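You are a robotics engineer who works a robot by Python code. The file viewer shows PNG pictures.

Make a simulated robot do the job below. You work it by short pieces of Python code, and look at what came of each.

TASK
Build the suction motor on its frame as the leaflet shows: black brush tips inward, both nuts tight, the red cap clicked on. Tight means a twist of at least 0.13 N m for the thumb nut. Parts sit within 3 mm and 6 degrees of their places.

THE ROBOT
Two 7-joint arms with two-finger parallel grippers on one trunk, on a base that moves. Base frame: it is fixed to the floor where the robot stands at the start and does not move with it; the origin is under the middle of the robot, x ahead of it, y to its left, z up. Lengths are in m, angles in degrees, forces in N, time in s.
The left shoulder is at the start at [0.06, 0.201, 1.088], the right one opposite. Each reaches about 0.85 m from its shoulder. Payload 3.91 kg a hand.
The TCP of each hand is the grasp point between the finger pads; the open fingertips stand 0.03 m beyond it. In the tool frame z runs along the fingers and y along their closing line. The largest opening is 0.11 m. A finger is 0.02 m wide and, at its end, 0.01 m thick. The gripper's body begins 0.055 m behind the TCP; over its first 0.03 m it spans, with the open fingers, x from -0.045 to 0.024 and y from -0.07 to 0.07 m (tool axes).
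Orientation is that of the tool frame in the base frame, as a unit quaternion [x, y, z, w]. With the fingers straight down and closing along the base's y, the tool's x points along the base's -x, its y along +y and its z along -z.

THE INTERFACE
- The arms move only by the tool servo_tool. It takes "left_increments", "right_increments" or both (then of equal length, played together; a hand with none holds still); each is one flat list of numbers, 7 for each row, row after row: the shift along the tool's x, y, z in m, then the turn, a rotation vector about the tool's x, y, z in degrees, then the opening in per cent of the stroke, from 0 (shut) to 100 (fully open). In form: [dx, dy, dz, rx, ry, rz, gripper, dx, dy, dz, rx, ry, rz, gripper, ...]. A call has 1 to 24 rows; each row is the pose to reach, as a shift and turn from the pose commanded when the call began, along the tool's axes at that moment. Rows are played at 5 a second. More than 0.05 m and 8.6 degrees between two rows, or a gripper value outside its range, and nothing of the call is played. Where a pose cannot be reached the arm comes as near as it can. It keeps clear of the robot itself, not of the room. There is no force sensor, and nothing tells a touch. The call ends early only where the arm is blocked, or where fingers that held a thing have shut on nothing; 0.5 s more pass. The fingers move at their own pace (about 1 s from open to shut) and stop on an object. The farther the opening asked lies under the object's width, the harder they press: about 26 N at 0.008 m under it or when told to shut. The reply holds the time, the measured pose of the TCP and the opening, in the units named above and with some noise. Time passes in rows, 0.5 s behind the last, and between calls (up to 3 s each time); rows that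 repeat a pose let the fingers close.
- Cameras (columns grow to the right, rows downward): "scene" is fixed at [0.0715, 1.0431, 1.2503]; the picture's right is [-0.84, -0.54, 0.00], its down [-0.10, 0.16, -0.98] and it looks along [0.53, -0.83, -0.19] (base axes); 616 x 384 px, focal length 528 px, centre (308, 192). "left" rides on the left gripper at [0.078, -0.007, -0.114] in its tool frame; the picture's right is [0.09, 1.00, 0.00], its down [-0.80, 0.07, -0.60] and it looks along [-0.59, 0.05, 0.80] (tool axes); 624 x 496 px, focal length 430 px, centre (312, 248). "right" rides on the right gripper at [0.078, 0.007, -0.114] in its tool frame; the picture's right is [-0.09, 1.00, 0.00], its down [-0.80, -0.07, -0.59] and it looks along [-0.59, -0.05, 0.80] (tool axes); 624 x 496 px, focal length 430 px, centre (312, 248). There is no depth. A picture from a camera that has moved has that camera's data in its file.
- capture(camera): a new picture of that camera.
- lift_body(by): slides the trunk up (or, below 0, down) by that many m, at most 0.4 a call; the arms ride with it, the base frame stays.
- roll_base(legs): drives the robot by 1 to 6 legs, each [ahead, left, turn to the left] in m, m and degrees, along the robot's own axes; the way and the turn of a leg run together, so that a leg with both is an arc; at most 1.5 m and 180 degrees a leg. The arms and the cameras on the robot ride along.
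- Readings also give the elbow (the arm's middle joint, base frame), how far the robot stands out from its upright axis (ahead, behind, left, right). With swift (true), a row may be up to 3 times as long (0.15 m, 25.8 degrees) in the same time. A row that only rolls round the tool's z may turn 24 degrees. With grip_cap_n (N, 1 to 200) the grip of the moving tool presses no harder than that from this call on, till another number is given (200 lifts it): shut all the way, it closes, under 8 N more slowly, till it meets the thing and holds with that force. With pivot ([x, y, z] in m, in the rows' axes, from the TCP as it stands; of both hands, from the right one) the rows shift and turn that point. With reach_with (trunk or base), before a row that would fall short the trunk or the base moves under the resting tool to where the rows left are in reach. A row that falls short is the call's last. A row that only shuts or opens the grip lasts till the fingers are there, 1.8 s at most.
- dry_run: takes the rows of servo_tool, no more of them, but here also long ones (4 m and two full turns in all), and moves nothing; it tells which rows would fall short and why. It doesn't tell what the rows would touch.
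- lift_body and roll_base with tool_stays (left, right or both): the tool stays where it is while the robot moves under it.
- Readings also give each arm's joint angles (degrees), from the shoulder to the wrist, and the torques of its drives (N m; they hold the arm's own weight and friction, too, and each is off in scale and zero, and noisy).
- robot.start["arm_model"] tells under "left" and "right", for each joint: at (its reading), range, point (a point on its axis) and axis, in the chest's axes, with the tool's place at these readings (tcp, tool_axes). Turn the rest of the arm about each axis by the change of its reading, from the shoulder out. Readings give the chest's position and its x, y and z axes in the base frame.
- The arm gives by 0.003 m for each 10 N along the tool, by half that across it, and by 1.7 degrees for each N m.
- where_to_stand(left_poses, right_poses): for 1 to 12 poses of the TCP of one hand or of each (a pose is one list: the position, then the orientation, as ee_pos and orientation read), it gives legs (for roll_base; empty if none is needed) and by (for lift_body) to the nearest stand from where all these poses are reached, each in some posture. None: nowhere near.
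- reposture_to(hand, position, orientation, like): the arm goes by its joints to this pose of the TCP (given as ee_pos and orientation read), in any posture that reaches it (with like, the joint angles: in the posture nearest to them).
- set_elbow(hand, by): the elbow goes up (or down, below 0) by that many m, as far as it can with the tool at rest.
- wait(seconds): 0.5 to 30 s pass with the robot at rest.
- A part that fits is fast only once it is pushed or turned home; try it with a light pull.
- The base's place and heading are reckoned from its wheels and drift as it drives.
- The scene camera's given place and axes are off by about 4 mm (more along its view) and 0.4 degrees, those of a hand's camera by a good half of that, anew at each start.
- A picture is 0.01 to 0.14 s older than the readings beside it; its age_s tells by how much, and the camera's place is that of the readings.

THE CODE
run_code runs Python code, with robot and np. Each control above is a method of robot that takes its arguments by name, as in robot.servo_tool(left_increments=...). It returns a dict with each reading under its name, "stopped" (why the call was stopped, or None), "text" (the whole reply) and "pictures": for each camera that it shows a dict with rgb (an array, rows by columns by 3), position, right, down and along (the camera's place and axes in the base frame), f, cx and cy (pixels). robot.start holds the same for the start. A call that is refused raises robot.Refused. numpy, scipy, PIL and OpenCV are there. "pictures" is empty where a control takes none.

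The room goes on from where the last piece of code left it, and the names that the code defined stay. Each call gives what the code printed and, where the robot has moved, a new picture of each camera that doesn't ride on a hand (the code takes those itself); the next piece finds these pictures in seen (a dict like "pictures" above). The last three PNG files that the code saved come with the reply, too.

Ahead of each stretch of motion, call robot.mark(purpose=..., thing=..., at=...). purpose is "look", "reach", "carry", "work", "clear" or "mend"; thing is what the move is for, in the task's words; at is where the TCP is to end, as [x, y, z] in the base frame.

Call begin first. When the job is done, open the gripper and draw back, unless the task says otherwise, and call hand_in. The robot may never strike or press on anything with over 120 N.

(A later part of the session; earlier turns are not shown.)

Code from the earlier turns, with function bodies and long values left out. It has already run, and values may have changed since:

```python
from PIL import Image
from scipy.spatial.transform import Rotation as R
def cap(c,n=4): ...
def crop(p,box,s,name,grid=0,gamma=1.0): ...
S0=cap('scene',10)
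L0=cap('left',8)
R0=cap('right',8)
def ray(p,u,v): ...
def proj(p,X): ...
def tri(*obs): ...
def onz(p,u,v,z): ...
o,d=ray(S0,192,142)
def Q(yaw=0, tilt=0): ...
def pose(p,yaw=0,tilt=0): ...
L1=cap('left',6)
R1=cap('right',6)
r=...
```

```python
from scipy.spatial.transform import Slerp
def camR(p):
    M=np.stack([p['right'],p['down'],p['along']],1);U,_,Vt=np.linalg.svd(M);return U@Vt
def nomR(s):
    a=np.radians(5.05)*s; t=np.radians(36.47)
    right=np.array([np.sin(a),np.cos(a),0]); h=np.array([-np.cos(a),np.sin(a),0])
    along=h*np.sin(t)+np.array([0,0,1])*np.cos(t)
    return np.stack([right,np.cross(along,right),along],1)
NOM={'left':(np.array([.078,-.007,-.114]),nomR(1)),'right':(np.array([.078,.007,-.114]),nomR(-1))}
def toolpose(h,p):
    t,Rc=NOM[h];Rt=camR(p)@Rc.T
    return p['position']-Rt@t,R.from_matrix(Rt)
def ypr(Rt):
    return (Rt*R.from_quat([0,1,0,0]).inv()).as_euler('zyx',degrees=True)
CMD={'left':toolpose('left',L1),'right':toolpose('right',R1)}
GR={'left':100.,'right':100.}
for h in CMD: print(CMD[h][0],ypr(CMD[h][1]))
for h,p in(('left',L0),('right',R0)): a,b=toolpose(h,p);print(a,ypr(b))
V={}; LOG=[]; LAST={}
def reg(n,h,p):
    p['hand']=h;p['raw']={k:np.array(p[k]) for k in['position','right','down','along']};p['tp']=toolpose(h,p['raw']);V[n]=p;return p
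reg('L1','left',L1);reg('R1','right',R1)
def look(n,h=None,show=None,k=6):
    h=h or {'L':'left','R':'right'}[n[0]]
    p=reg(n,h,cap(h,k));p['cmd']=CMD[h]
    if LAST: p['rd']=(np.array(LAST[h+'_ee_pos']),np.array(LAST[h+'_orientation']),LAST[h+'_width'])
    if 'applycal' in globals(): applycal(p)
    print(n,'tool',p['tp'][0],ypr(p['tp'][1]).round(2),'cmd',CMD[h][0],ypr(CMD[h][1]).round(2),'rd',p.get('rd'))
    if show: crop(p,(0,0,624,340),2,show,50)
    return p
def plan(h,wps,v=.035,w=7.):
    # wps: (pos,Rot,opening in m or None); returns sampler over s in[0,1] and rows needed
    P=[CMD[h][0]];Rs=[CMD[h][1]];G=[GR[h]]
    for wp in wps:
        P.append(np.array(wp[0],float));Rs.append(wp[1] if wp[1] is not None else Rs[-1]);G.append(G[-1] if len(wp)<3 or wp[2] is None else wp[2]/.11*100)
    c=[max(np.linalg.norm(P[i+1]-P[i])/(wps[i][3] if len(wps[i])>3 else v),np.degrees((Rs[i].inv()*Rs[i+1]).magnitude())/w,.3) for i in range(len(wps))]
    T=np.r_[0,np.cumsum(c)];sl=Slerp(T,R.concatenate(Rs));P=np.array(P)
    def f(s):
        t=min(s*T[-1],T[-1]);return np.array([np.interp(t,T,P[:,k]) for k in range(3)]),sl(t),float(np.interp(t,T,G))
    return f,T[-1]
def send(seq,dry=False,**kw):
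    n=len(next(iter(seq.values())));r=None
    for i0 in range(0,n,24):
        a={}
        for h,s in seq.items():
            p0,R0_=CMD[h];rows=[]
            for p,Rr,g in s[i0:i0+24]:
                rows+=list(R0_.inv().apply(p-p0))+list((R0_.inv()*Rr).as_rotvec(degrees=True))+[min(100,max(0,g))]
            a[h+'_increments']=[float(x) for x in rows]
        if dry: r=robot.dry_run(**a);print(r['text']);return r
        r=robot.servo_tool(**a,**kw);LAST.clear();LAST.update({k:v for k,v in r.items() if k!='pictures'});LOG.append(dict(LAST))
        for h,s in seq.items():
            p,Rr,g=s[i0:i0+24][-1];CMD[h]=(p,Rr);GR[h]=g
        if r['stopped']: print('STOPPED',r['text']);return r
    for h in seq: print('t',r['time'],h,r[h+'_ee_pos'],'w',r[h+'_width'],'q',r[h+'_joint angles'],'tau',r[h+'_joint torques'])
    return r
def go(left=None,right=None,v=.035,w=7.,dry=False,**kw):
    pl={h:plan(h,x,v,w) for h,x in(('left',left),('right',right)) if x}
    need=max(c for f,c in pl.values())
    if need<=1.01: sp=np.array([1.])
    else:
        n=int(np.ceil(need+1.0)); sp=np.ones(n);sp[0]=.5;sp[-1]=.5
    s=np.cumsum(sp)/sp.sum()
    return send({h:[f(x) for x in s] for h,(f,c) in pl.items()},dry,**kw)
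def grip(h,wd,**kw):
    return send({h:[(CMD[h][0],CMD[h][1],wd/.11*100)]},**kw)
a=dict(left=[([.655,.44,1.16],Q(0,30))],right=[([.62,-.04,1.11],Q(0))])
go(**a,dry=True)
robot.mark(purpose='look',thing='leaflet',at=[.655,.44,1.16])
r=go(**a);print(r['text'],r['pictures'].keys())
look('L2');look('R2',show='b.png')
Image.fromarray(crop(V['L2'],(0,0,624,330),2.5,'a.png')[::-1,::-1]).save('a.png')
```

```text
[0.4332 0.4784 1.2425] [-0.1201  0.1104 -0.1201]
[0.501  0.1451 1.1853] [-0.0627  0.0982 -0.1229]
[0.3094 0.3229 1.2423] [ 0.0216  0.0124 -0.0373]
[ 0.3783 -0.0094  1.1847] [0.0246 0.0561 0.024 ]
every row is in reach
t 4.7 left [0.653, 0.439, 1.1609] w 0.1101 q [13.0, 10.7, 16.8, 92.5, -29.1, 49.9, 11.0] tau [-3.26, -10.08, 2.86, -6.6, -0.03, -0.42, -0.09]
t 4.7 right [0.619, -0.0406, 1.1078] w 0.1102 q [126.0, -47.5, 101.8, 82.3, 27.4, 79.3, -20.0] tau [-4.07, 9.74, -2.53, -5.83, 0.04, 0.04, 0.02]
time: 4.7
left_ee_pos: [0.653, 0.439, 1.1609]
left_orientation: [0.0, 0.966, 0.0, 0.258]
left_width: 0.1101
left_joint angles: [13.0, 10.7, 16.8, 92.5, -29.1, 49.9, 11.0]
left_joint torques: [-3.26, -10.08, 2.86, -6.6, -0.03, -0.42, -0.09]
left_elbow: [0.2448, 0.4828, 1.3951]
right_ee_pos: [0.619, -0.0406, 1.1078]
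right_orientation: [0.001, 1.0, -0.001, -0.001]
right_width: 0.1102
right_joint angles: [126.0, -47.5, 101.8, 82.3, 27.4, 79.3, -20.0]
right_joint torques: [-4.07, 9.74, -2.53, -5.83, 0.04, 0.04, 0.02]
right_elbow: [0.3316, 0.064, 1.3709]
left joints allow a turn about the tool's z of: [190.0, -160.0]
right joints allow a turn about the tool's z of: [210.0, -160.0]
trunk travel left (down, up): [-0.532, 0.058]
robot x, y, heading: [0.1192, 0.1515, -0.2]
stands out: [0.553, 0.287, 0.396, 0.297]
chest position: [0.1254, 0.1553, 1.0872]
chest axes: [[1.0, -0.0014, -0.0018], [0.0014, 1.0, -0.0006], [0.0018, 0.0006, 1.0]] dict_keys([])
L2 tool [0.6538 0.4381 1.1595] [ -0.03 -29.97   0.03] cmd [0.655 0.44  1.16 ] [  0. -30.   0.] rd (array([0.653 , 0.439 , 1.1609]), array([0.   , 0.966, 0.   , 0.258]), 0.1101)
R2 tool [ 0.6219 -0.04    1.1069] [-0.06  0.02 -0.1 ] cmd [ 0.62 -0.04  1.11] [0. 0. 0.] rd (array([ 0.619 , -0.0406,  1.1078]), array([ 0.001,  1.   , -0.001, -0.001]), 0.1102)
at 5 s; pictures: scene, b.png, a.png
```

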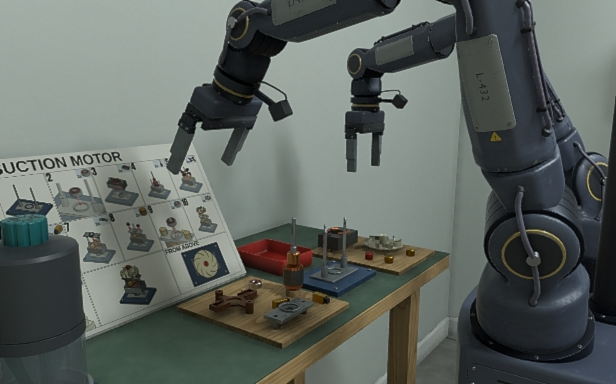

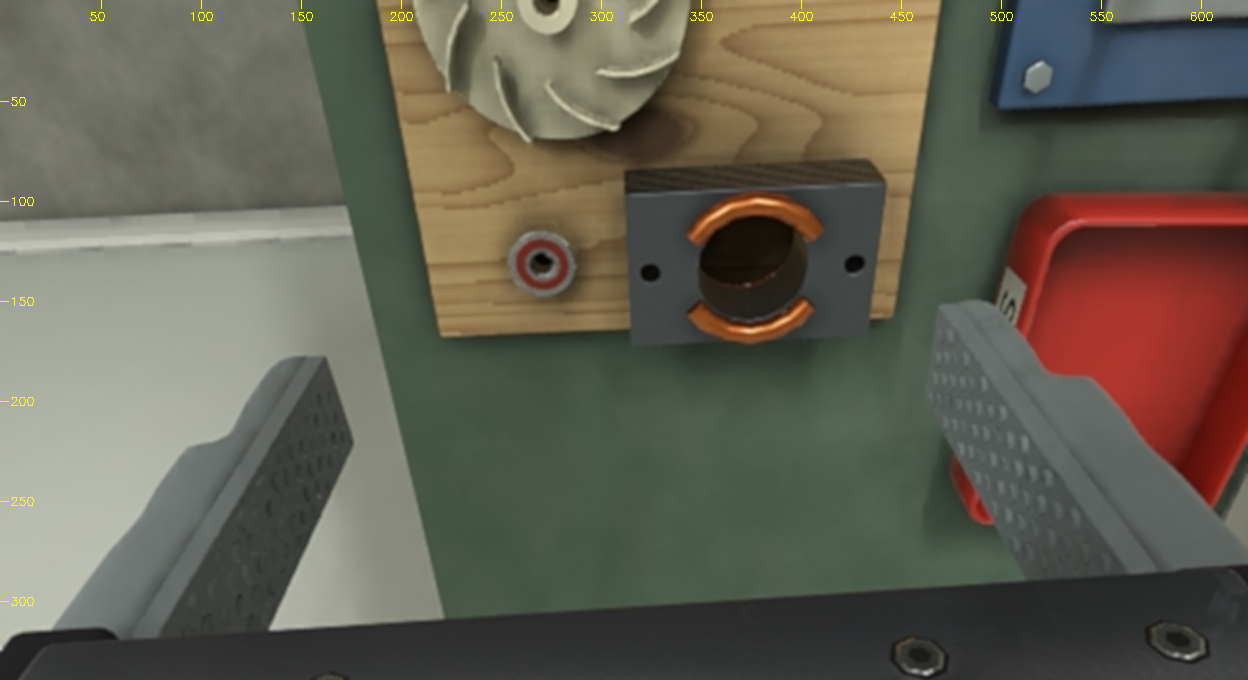

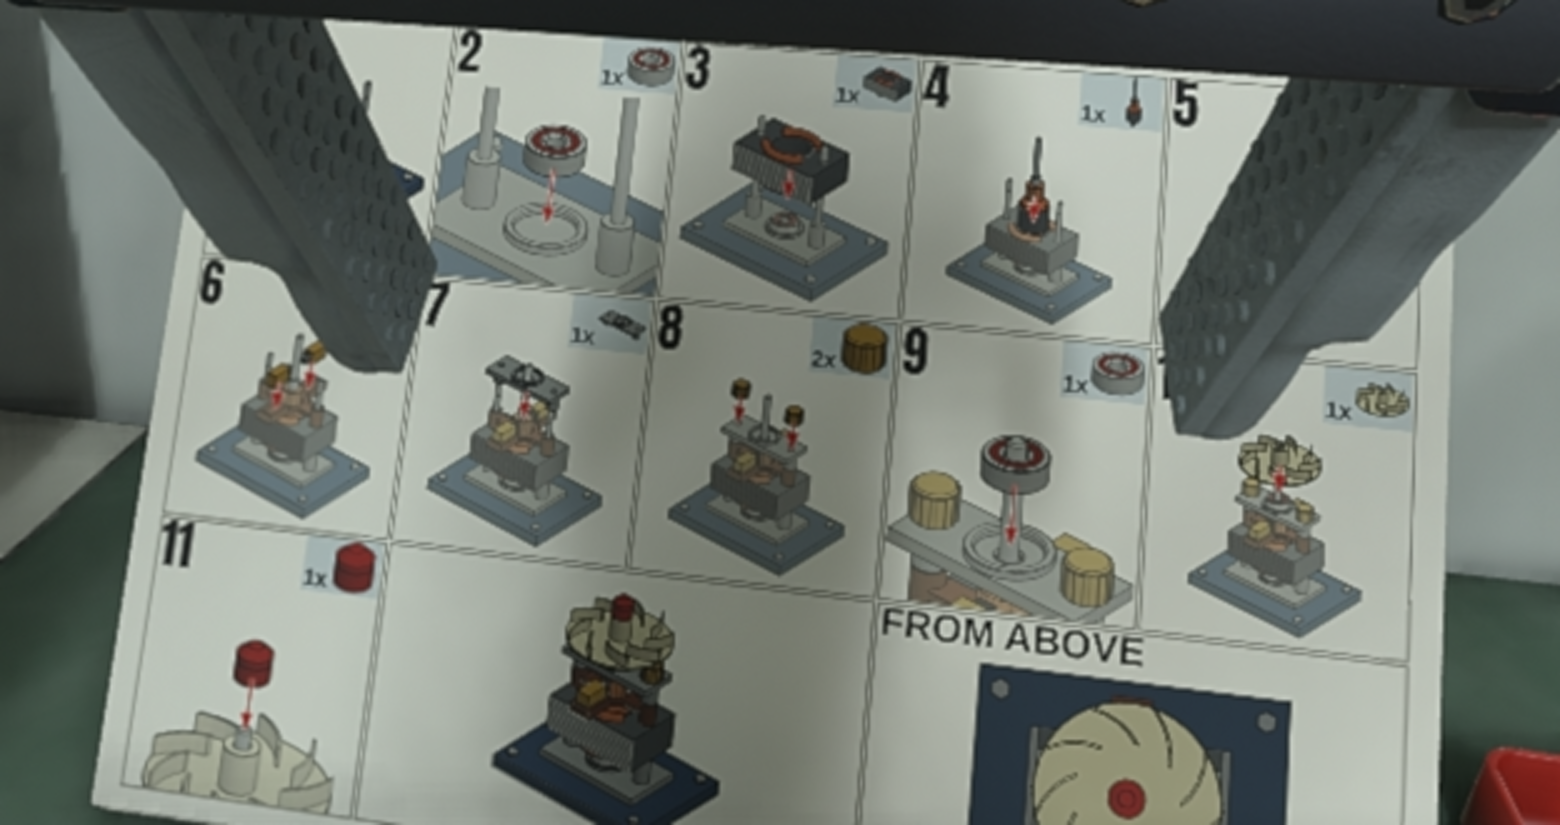

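```python
for n,b,s in(('a.png',(260,90,560,225),5),('b.png',(170,195,460,325),5),('c.png',(90,0,440,110),4)):
    Image.fromarray(crop(V['L2'],b,s,n,gamma=.8)[::-1,::-1]).save(n)
```

```text
at 5 s; pictures: a.png, b.png, c.png
```

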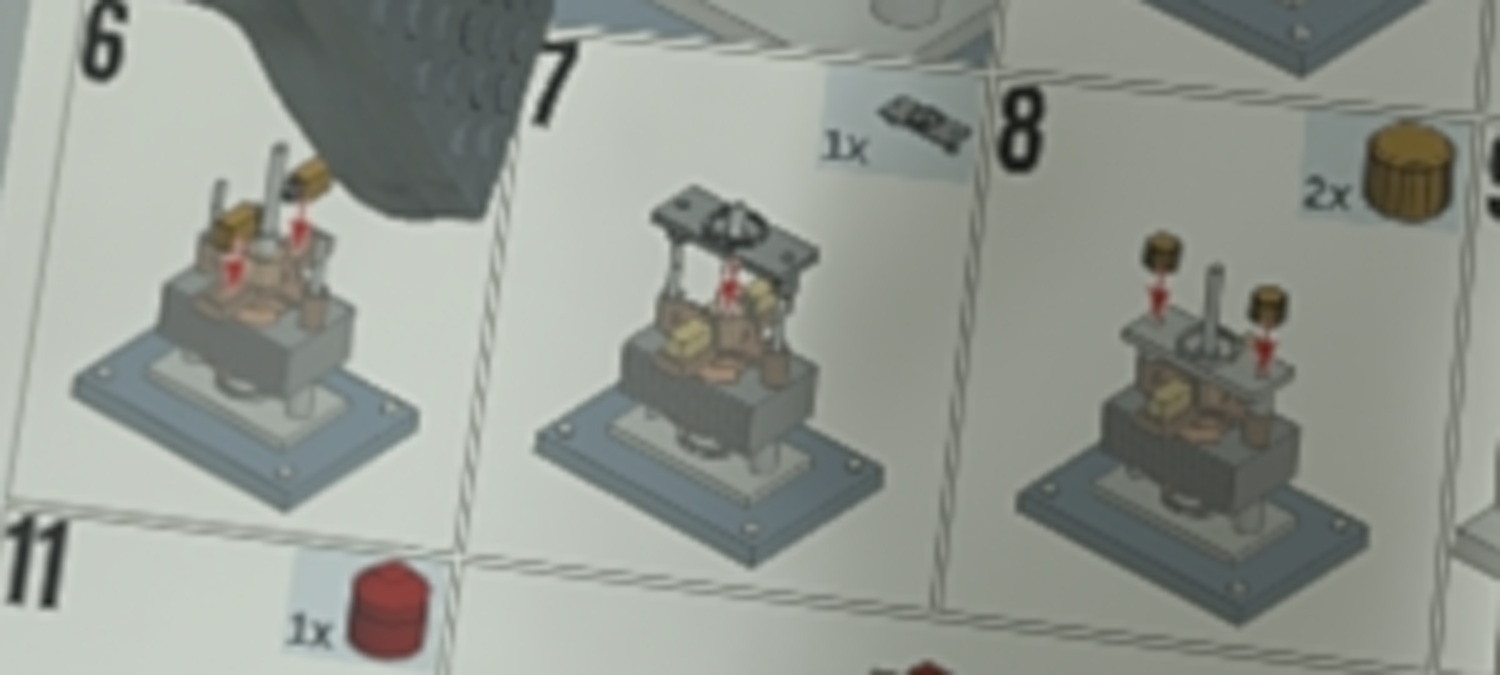

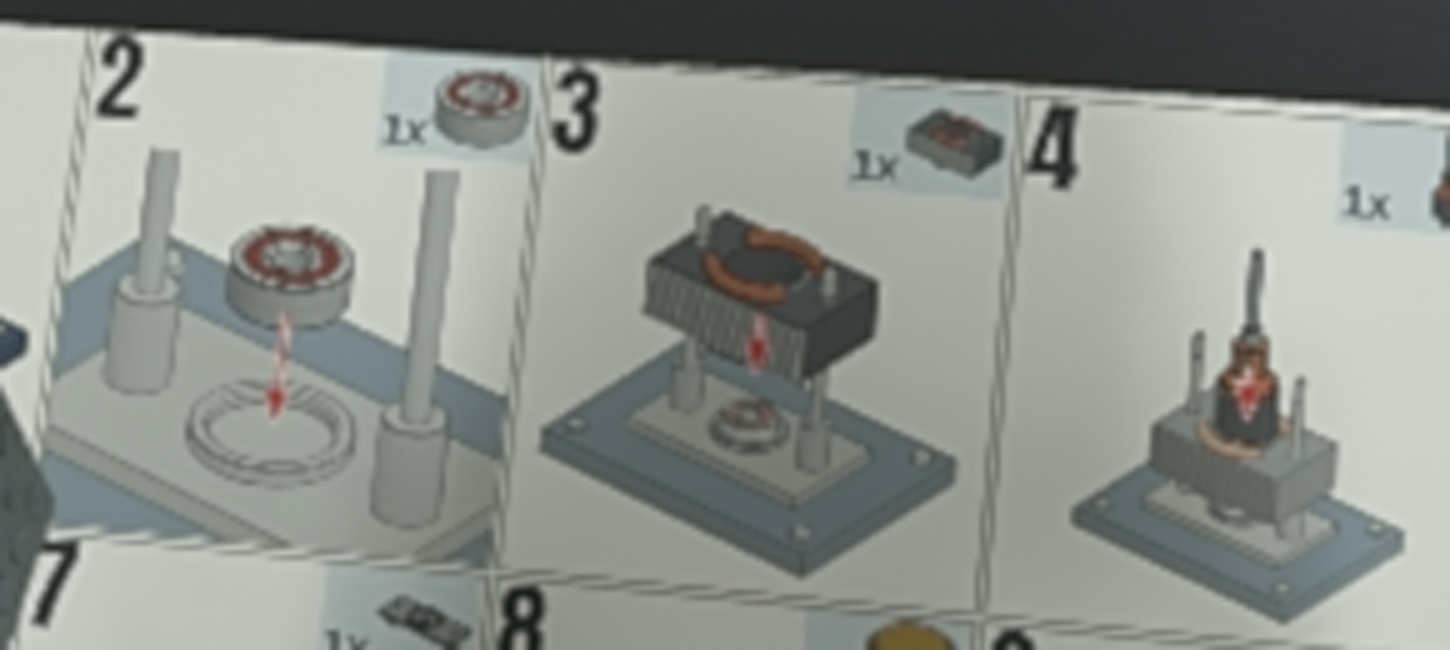

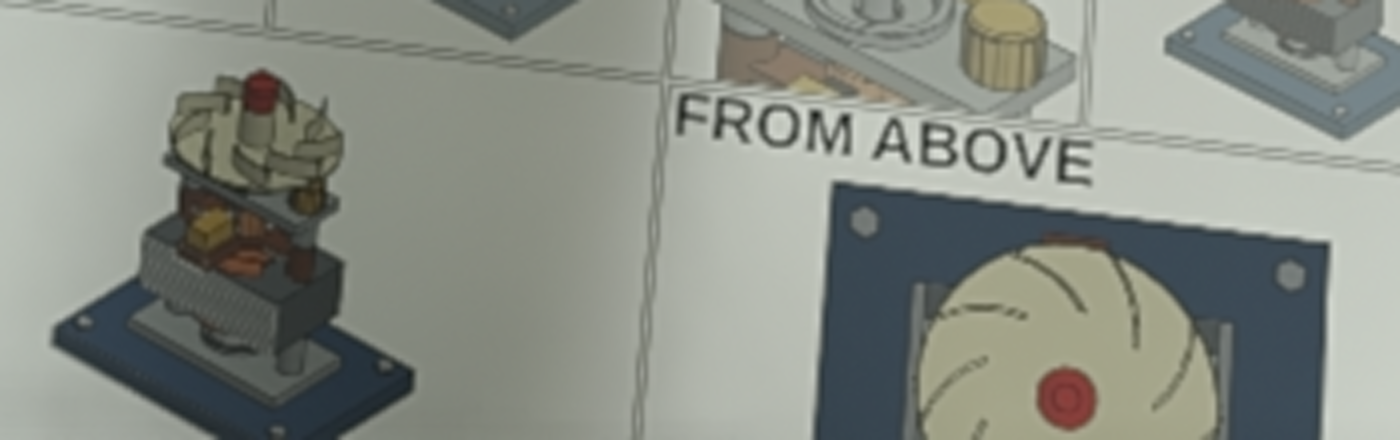

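```python
crop(R1,(255,45,435,190),7,'a.png',10)
crop(V['R2'],(240,65,460,185),6,'b.png',10)
crop(S0,(200,265,340,335),10,'c.png',10,gamma=.7)
```

```text
at 5 s; pictures: a.png, b.png, c.png
```

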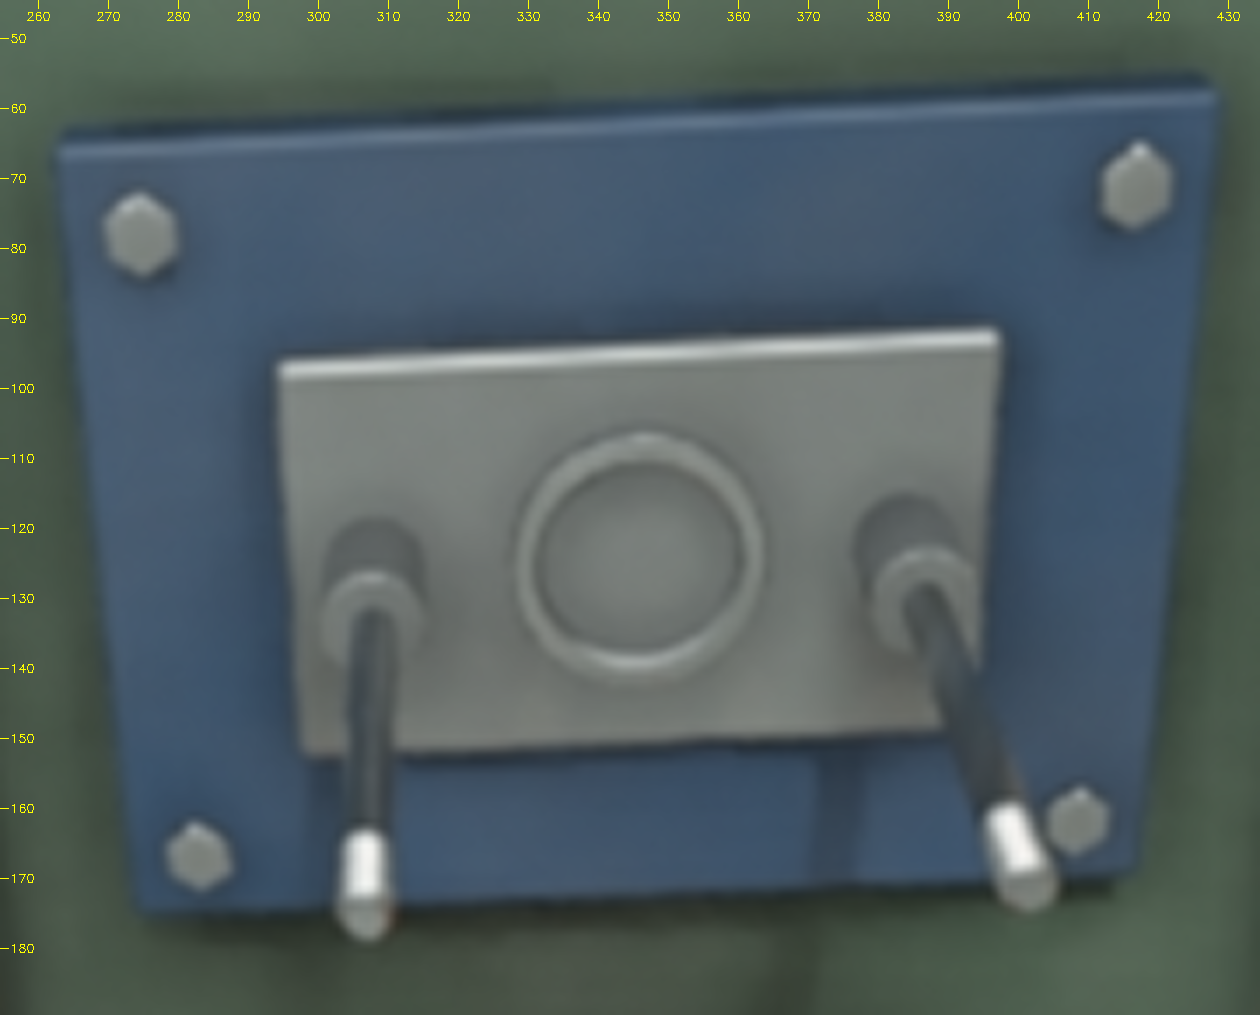

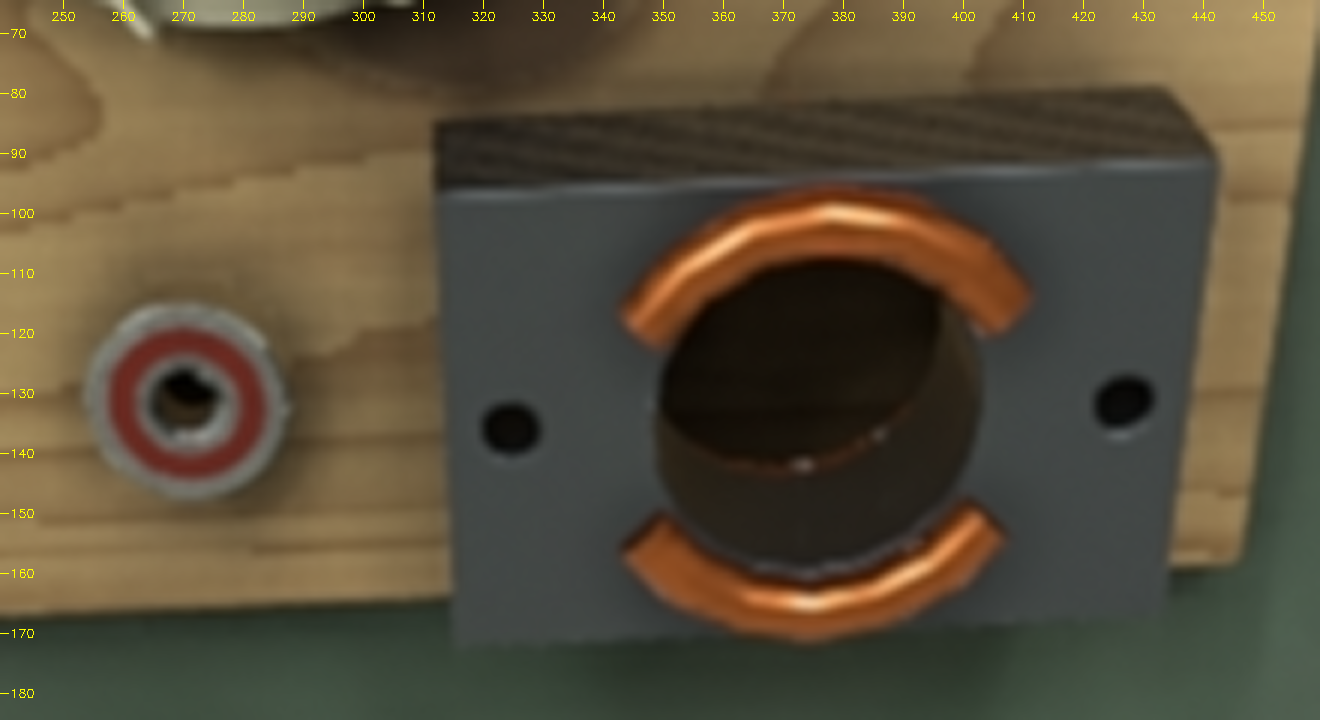

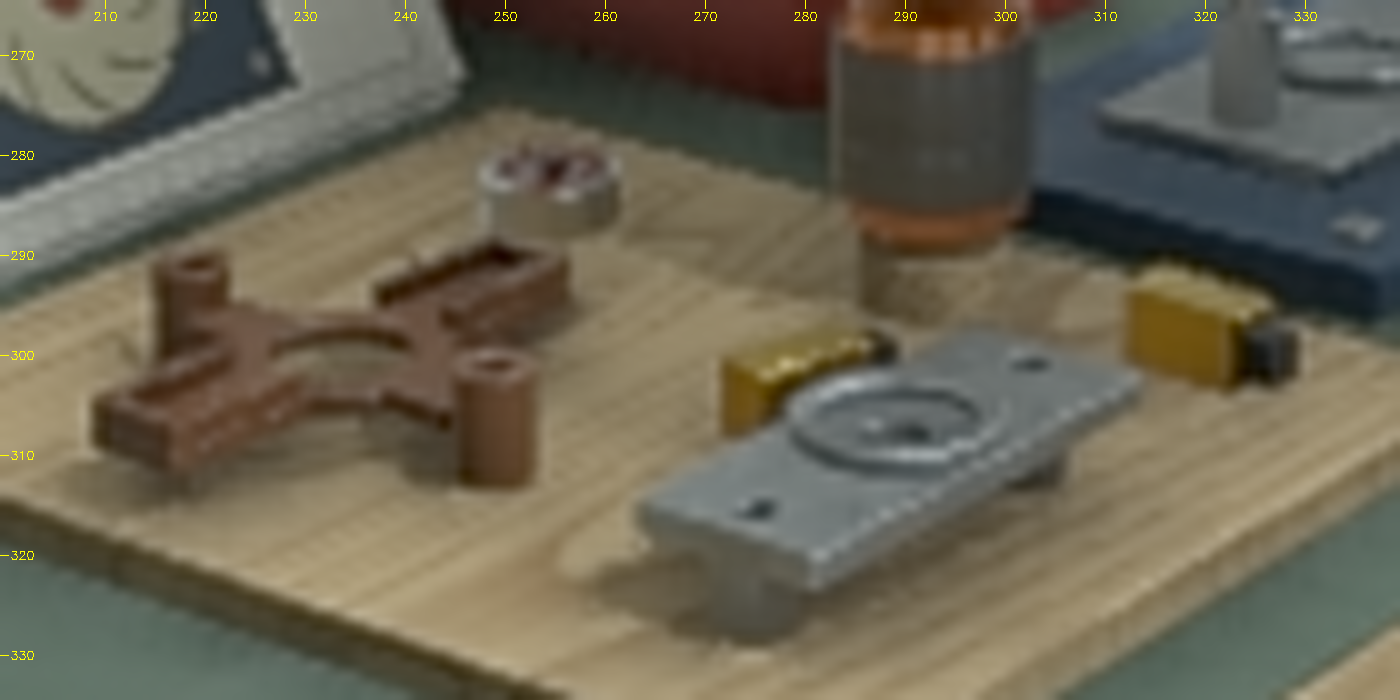

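```python
S2=cap('scene',10)
crop(S0,(405,0,535,155),7,'a.png',10,gamma=.6)
crop(S2,(155,30,305,180),7,'b.png',10,gamma=.6)
crop(S2,(330,60,420,180),9,'c.png',10,gamma=.6)
```

```text
at 5 s; pictures: a.png, b.png, c.png
```

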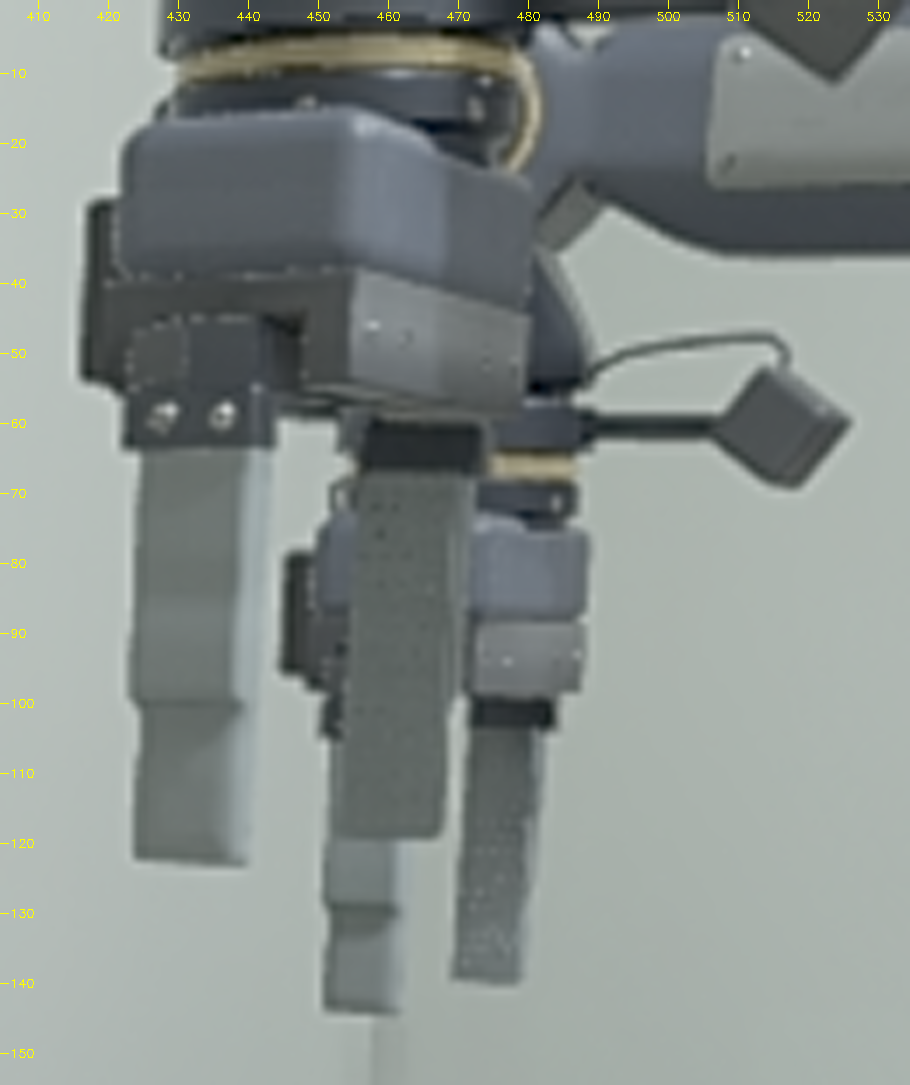

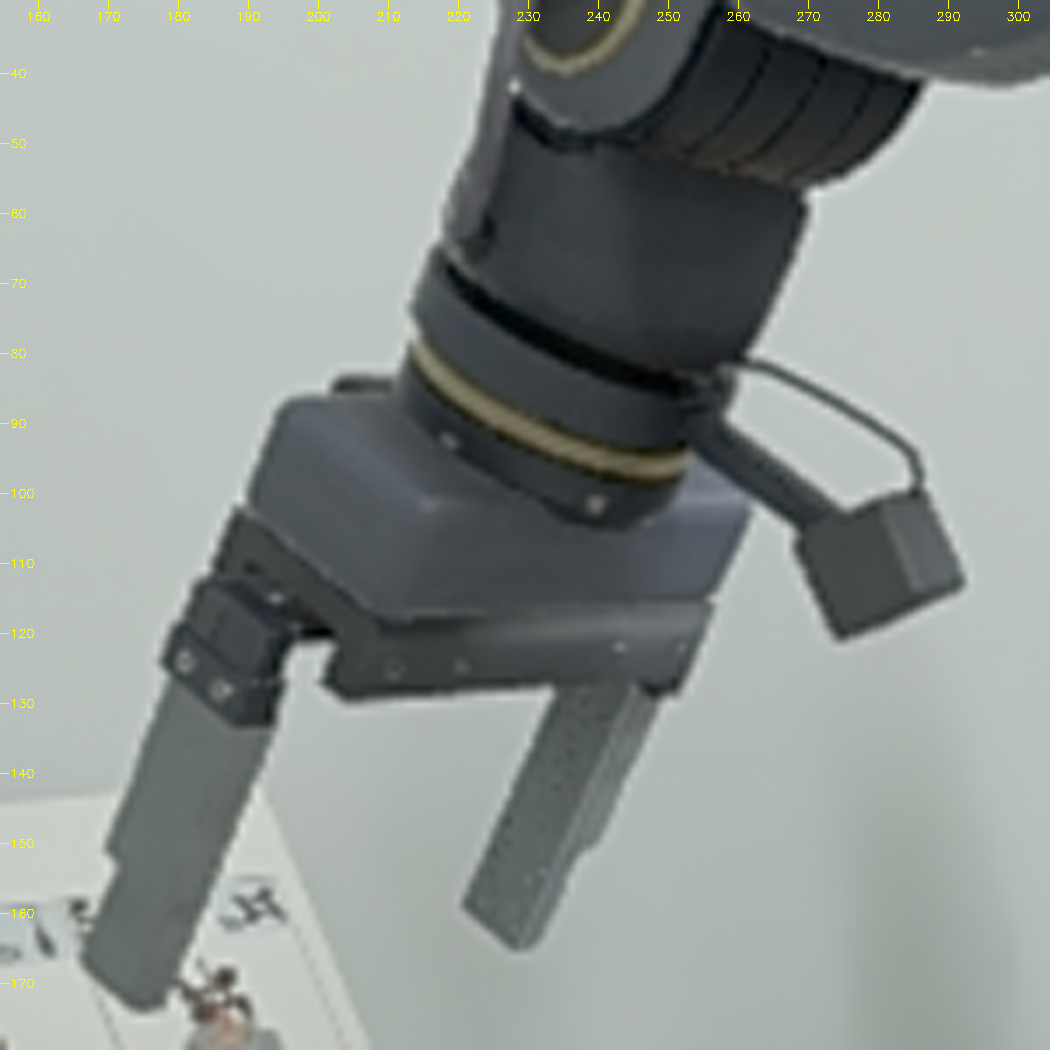

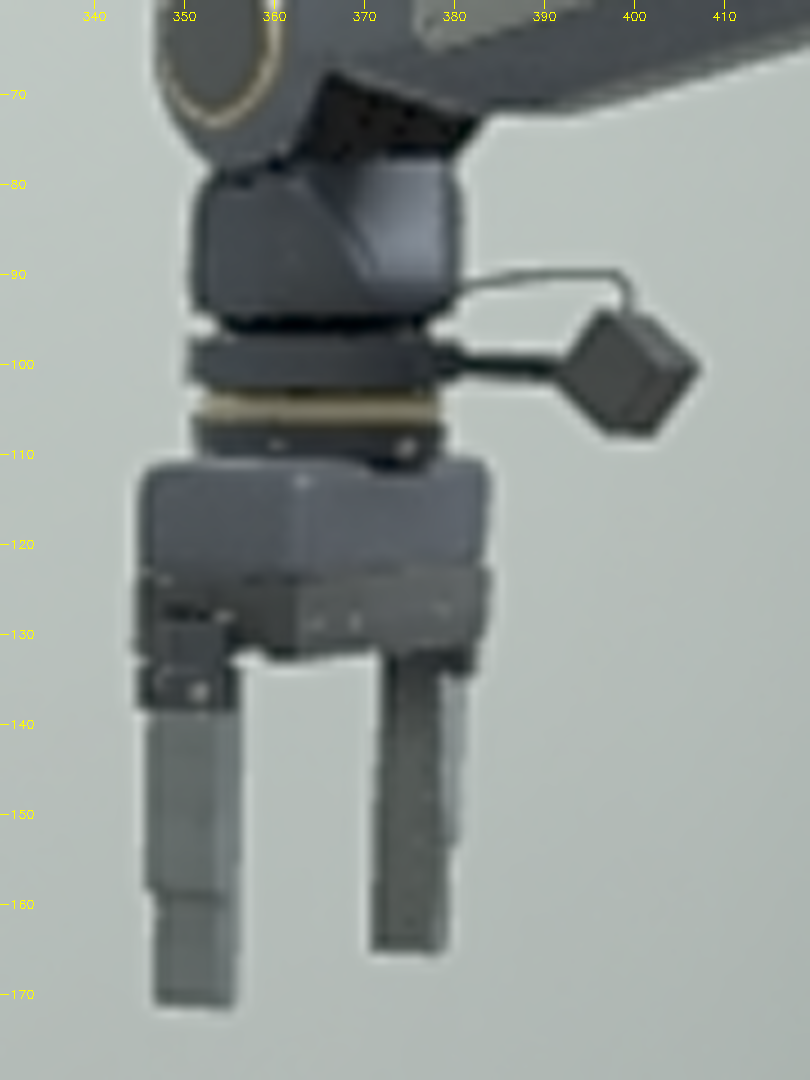

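```python
crop(L1,(0,55,300,270),5,'a.png',10)
crop(R1,(0,10,270,260),5,'b.png',10)
crop(R1,(420,0,624,250),5,'c.png',10)
```

```text
at 5 s; pictures: a.png, b.png, c.png
```

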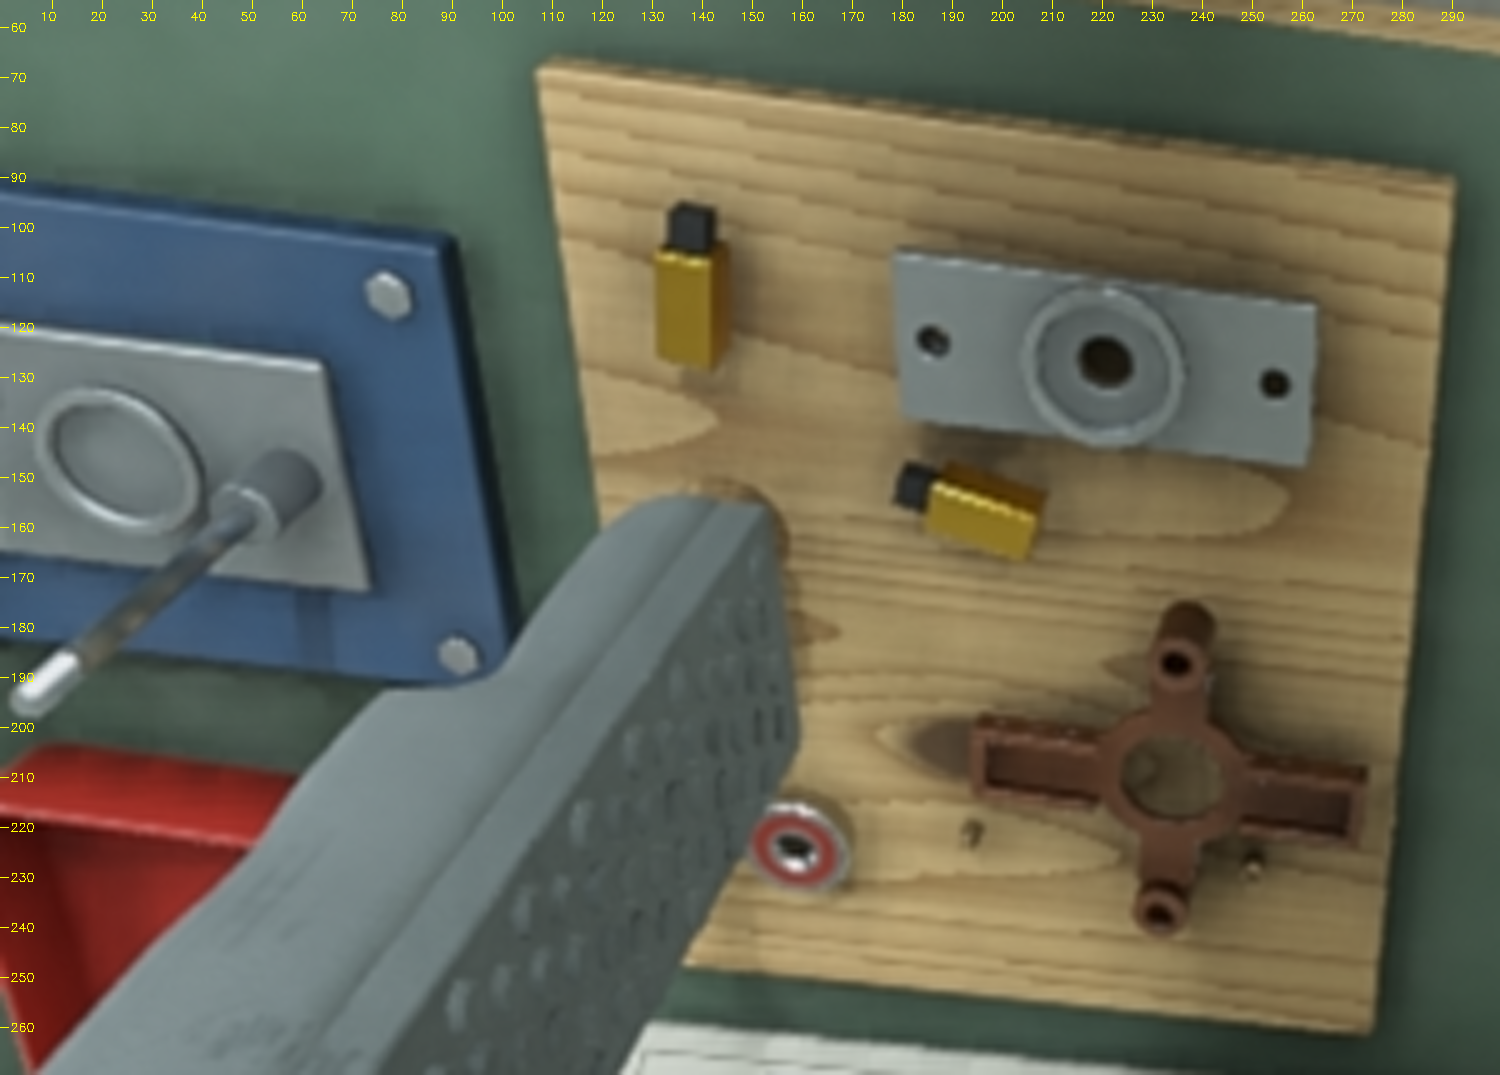

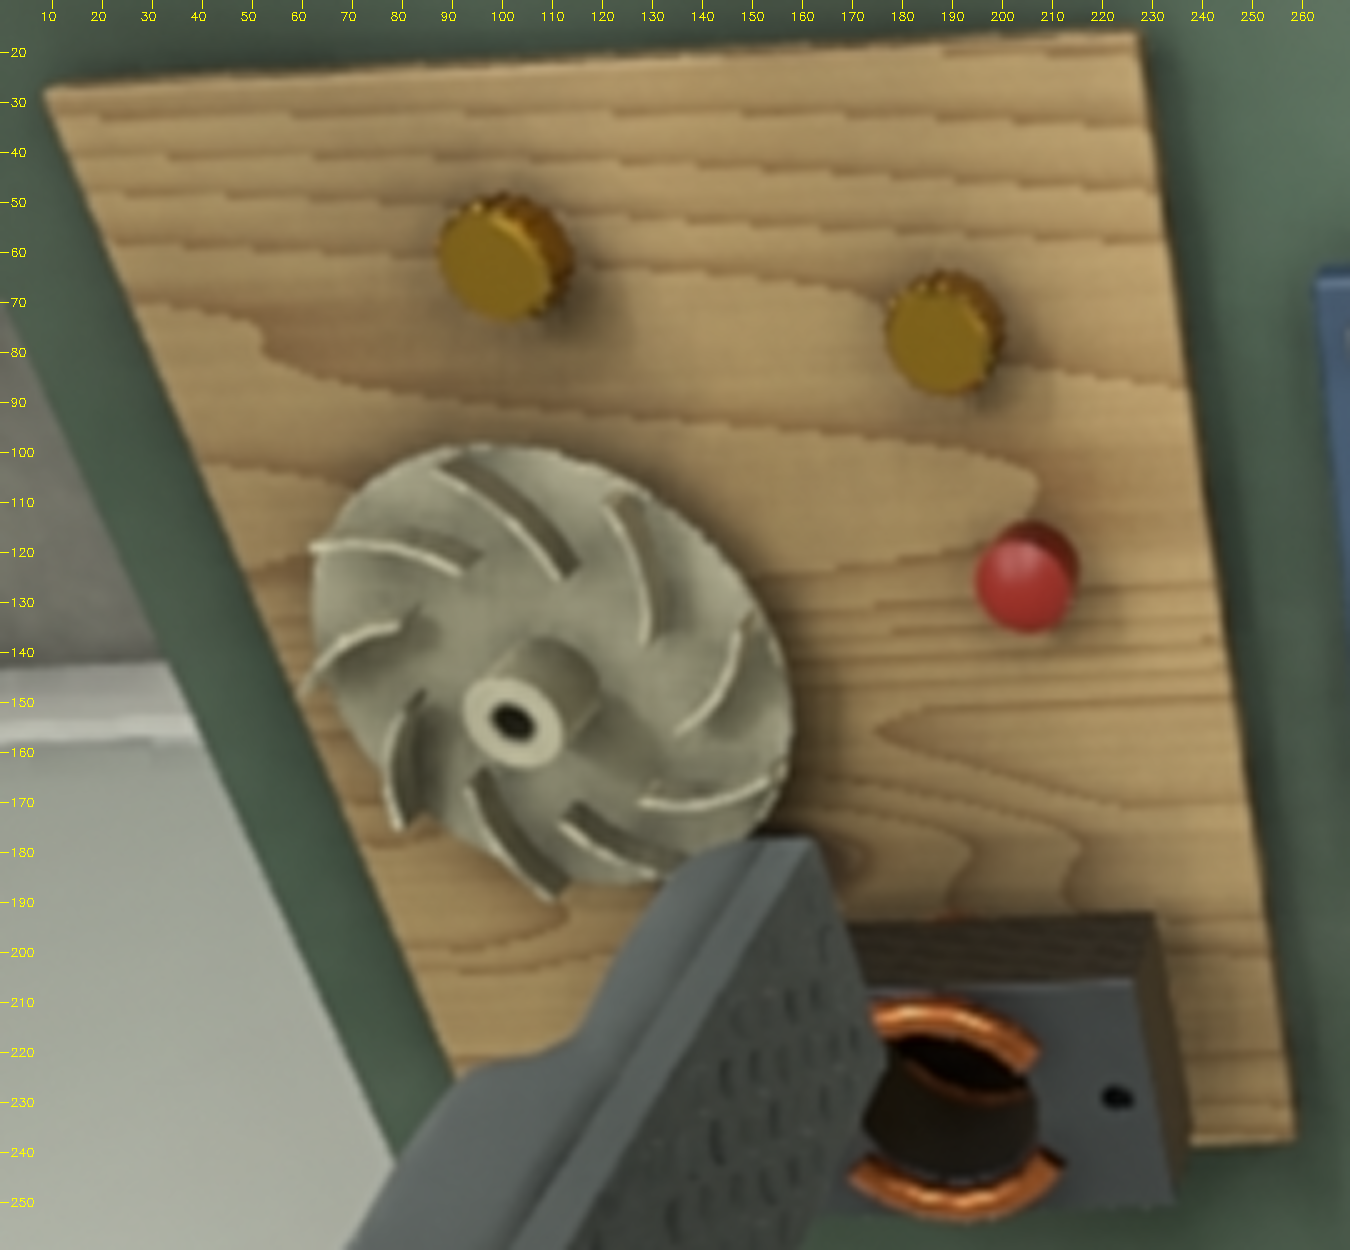

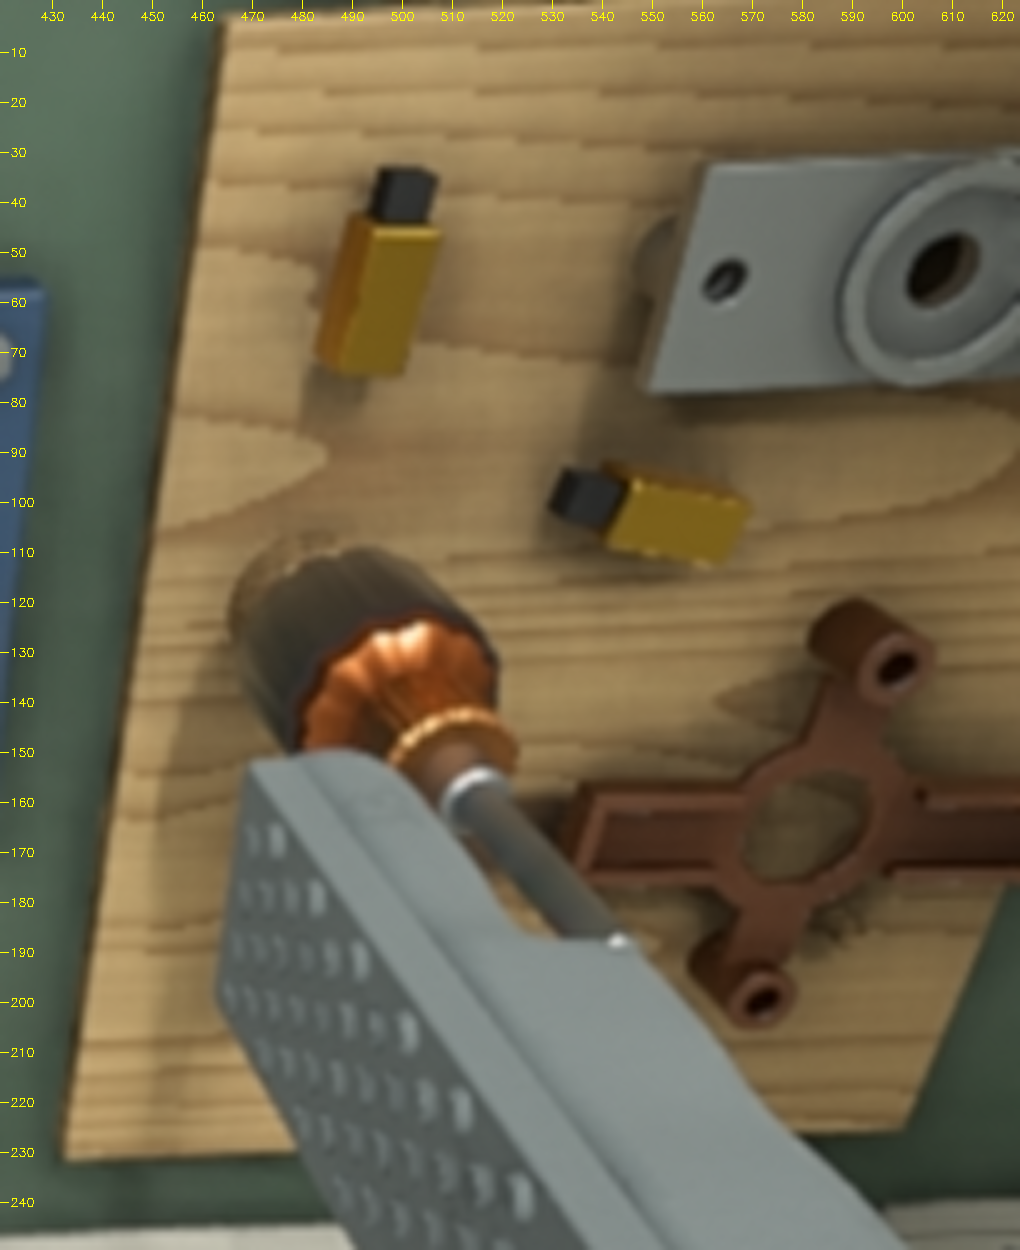

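```python
def multi(items,name):
    ims=[crop(p,b,s,'tmp.jpg',g,gm) for p,b,s,g,gm in items]
    H=max(i.shape[0] for i in ims)
    Image.fromarray(np.hstack([np.pad(i,((0,H-i.shape[0]),(0,4),(0,0))) for i in ims])).save(name)
multi([(L1,(100,140,190,310),7,10,.8),(L1,(435,170,545,335),7,10,.8)],'a.png')
multi([(R0,(110,165,200,325),7,10,.8),(V['R2'],(450,140,560,300),7,10,.8)],'b.png')
for h in('left','right'):
    t,Rc=NOM[h];p=dict(position=t,right=Rc[:,0],down=Rc[:,1],along=Rc[:,2],f=429.6,cx=312,cy=248)
    print(h,[proj(p,[x,y,.03]).round(1) for y in(-.055,.055) for x in(.01,-.01)])
```

```text
left [array([161. , 150.9]), array([167.2, 199.4]), array([461.9, 175.4]), array([447.1, 220.6])]
right [array([161.1, 175.4]), array([175.9, 220.6]), array([462. , 150.9]), array([455.8, 199.4])]
at 5 s; pictures: a.png, b.png
```

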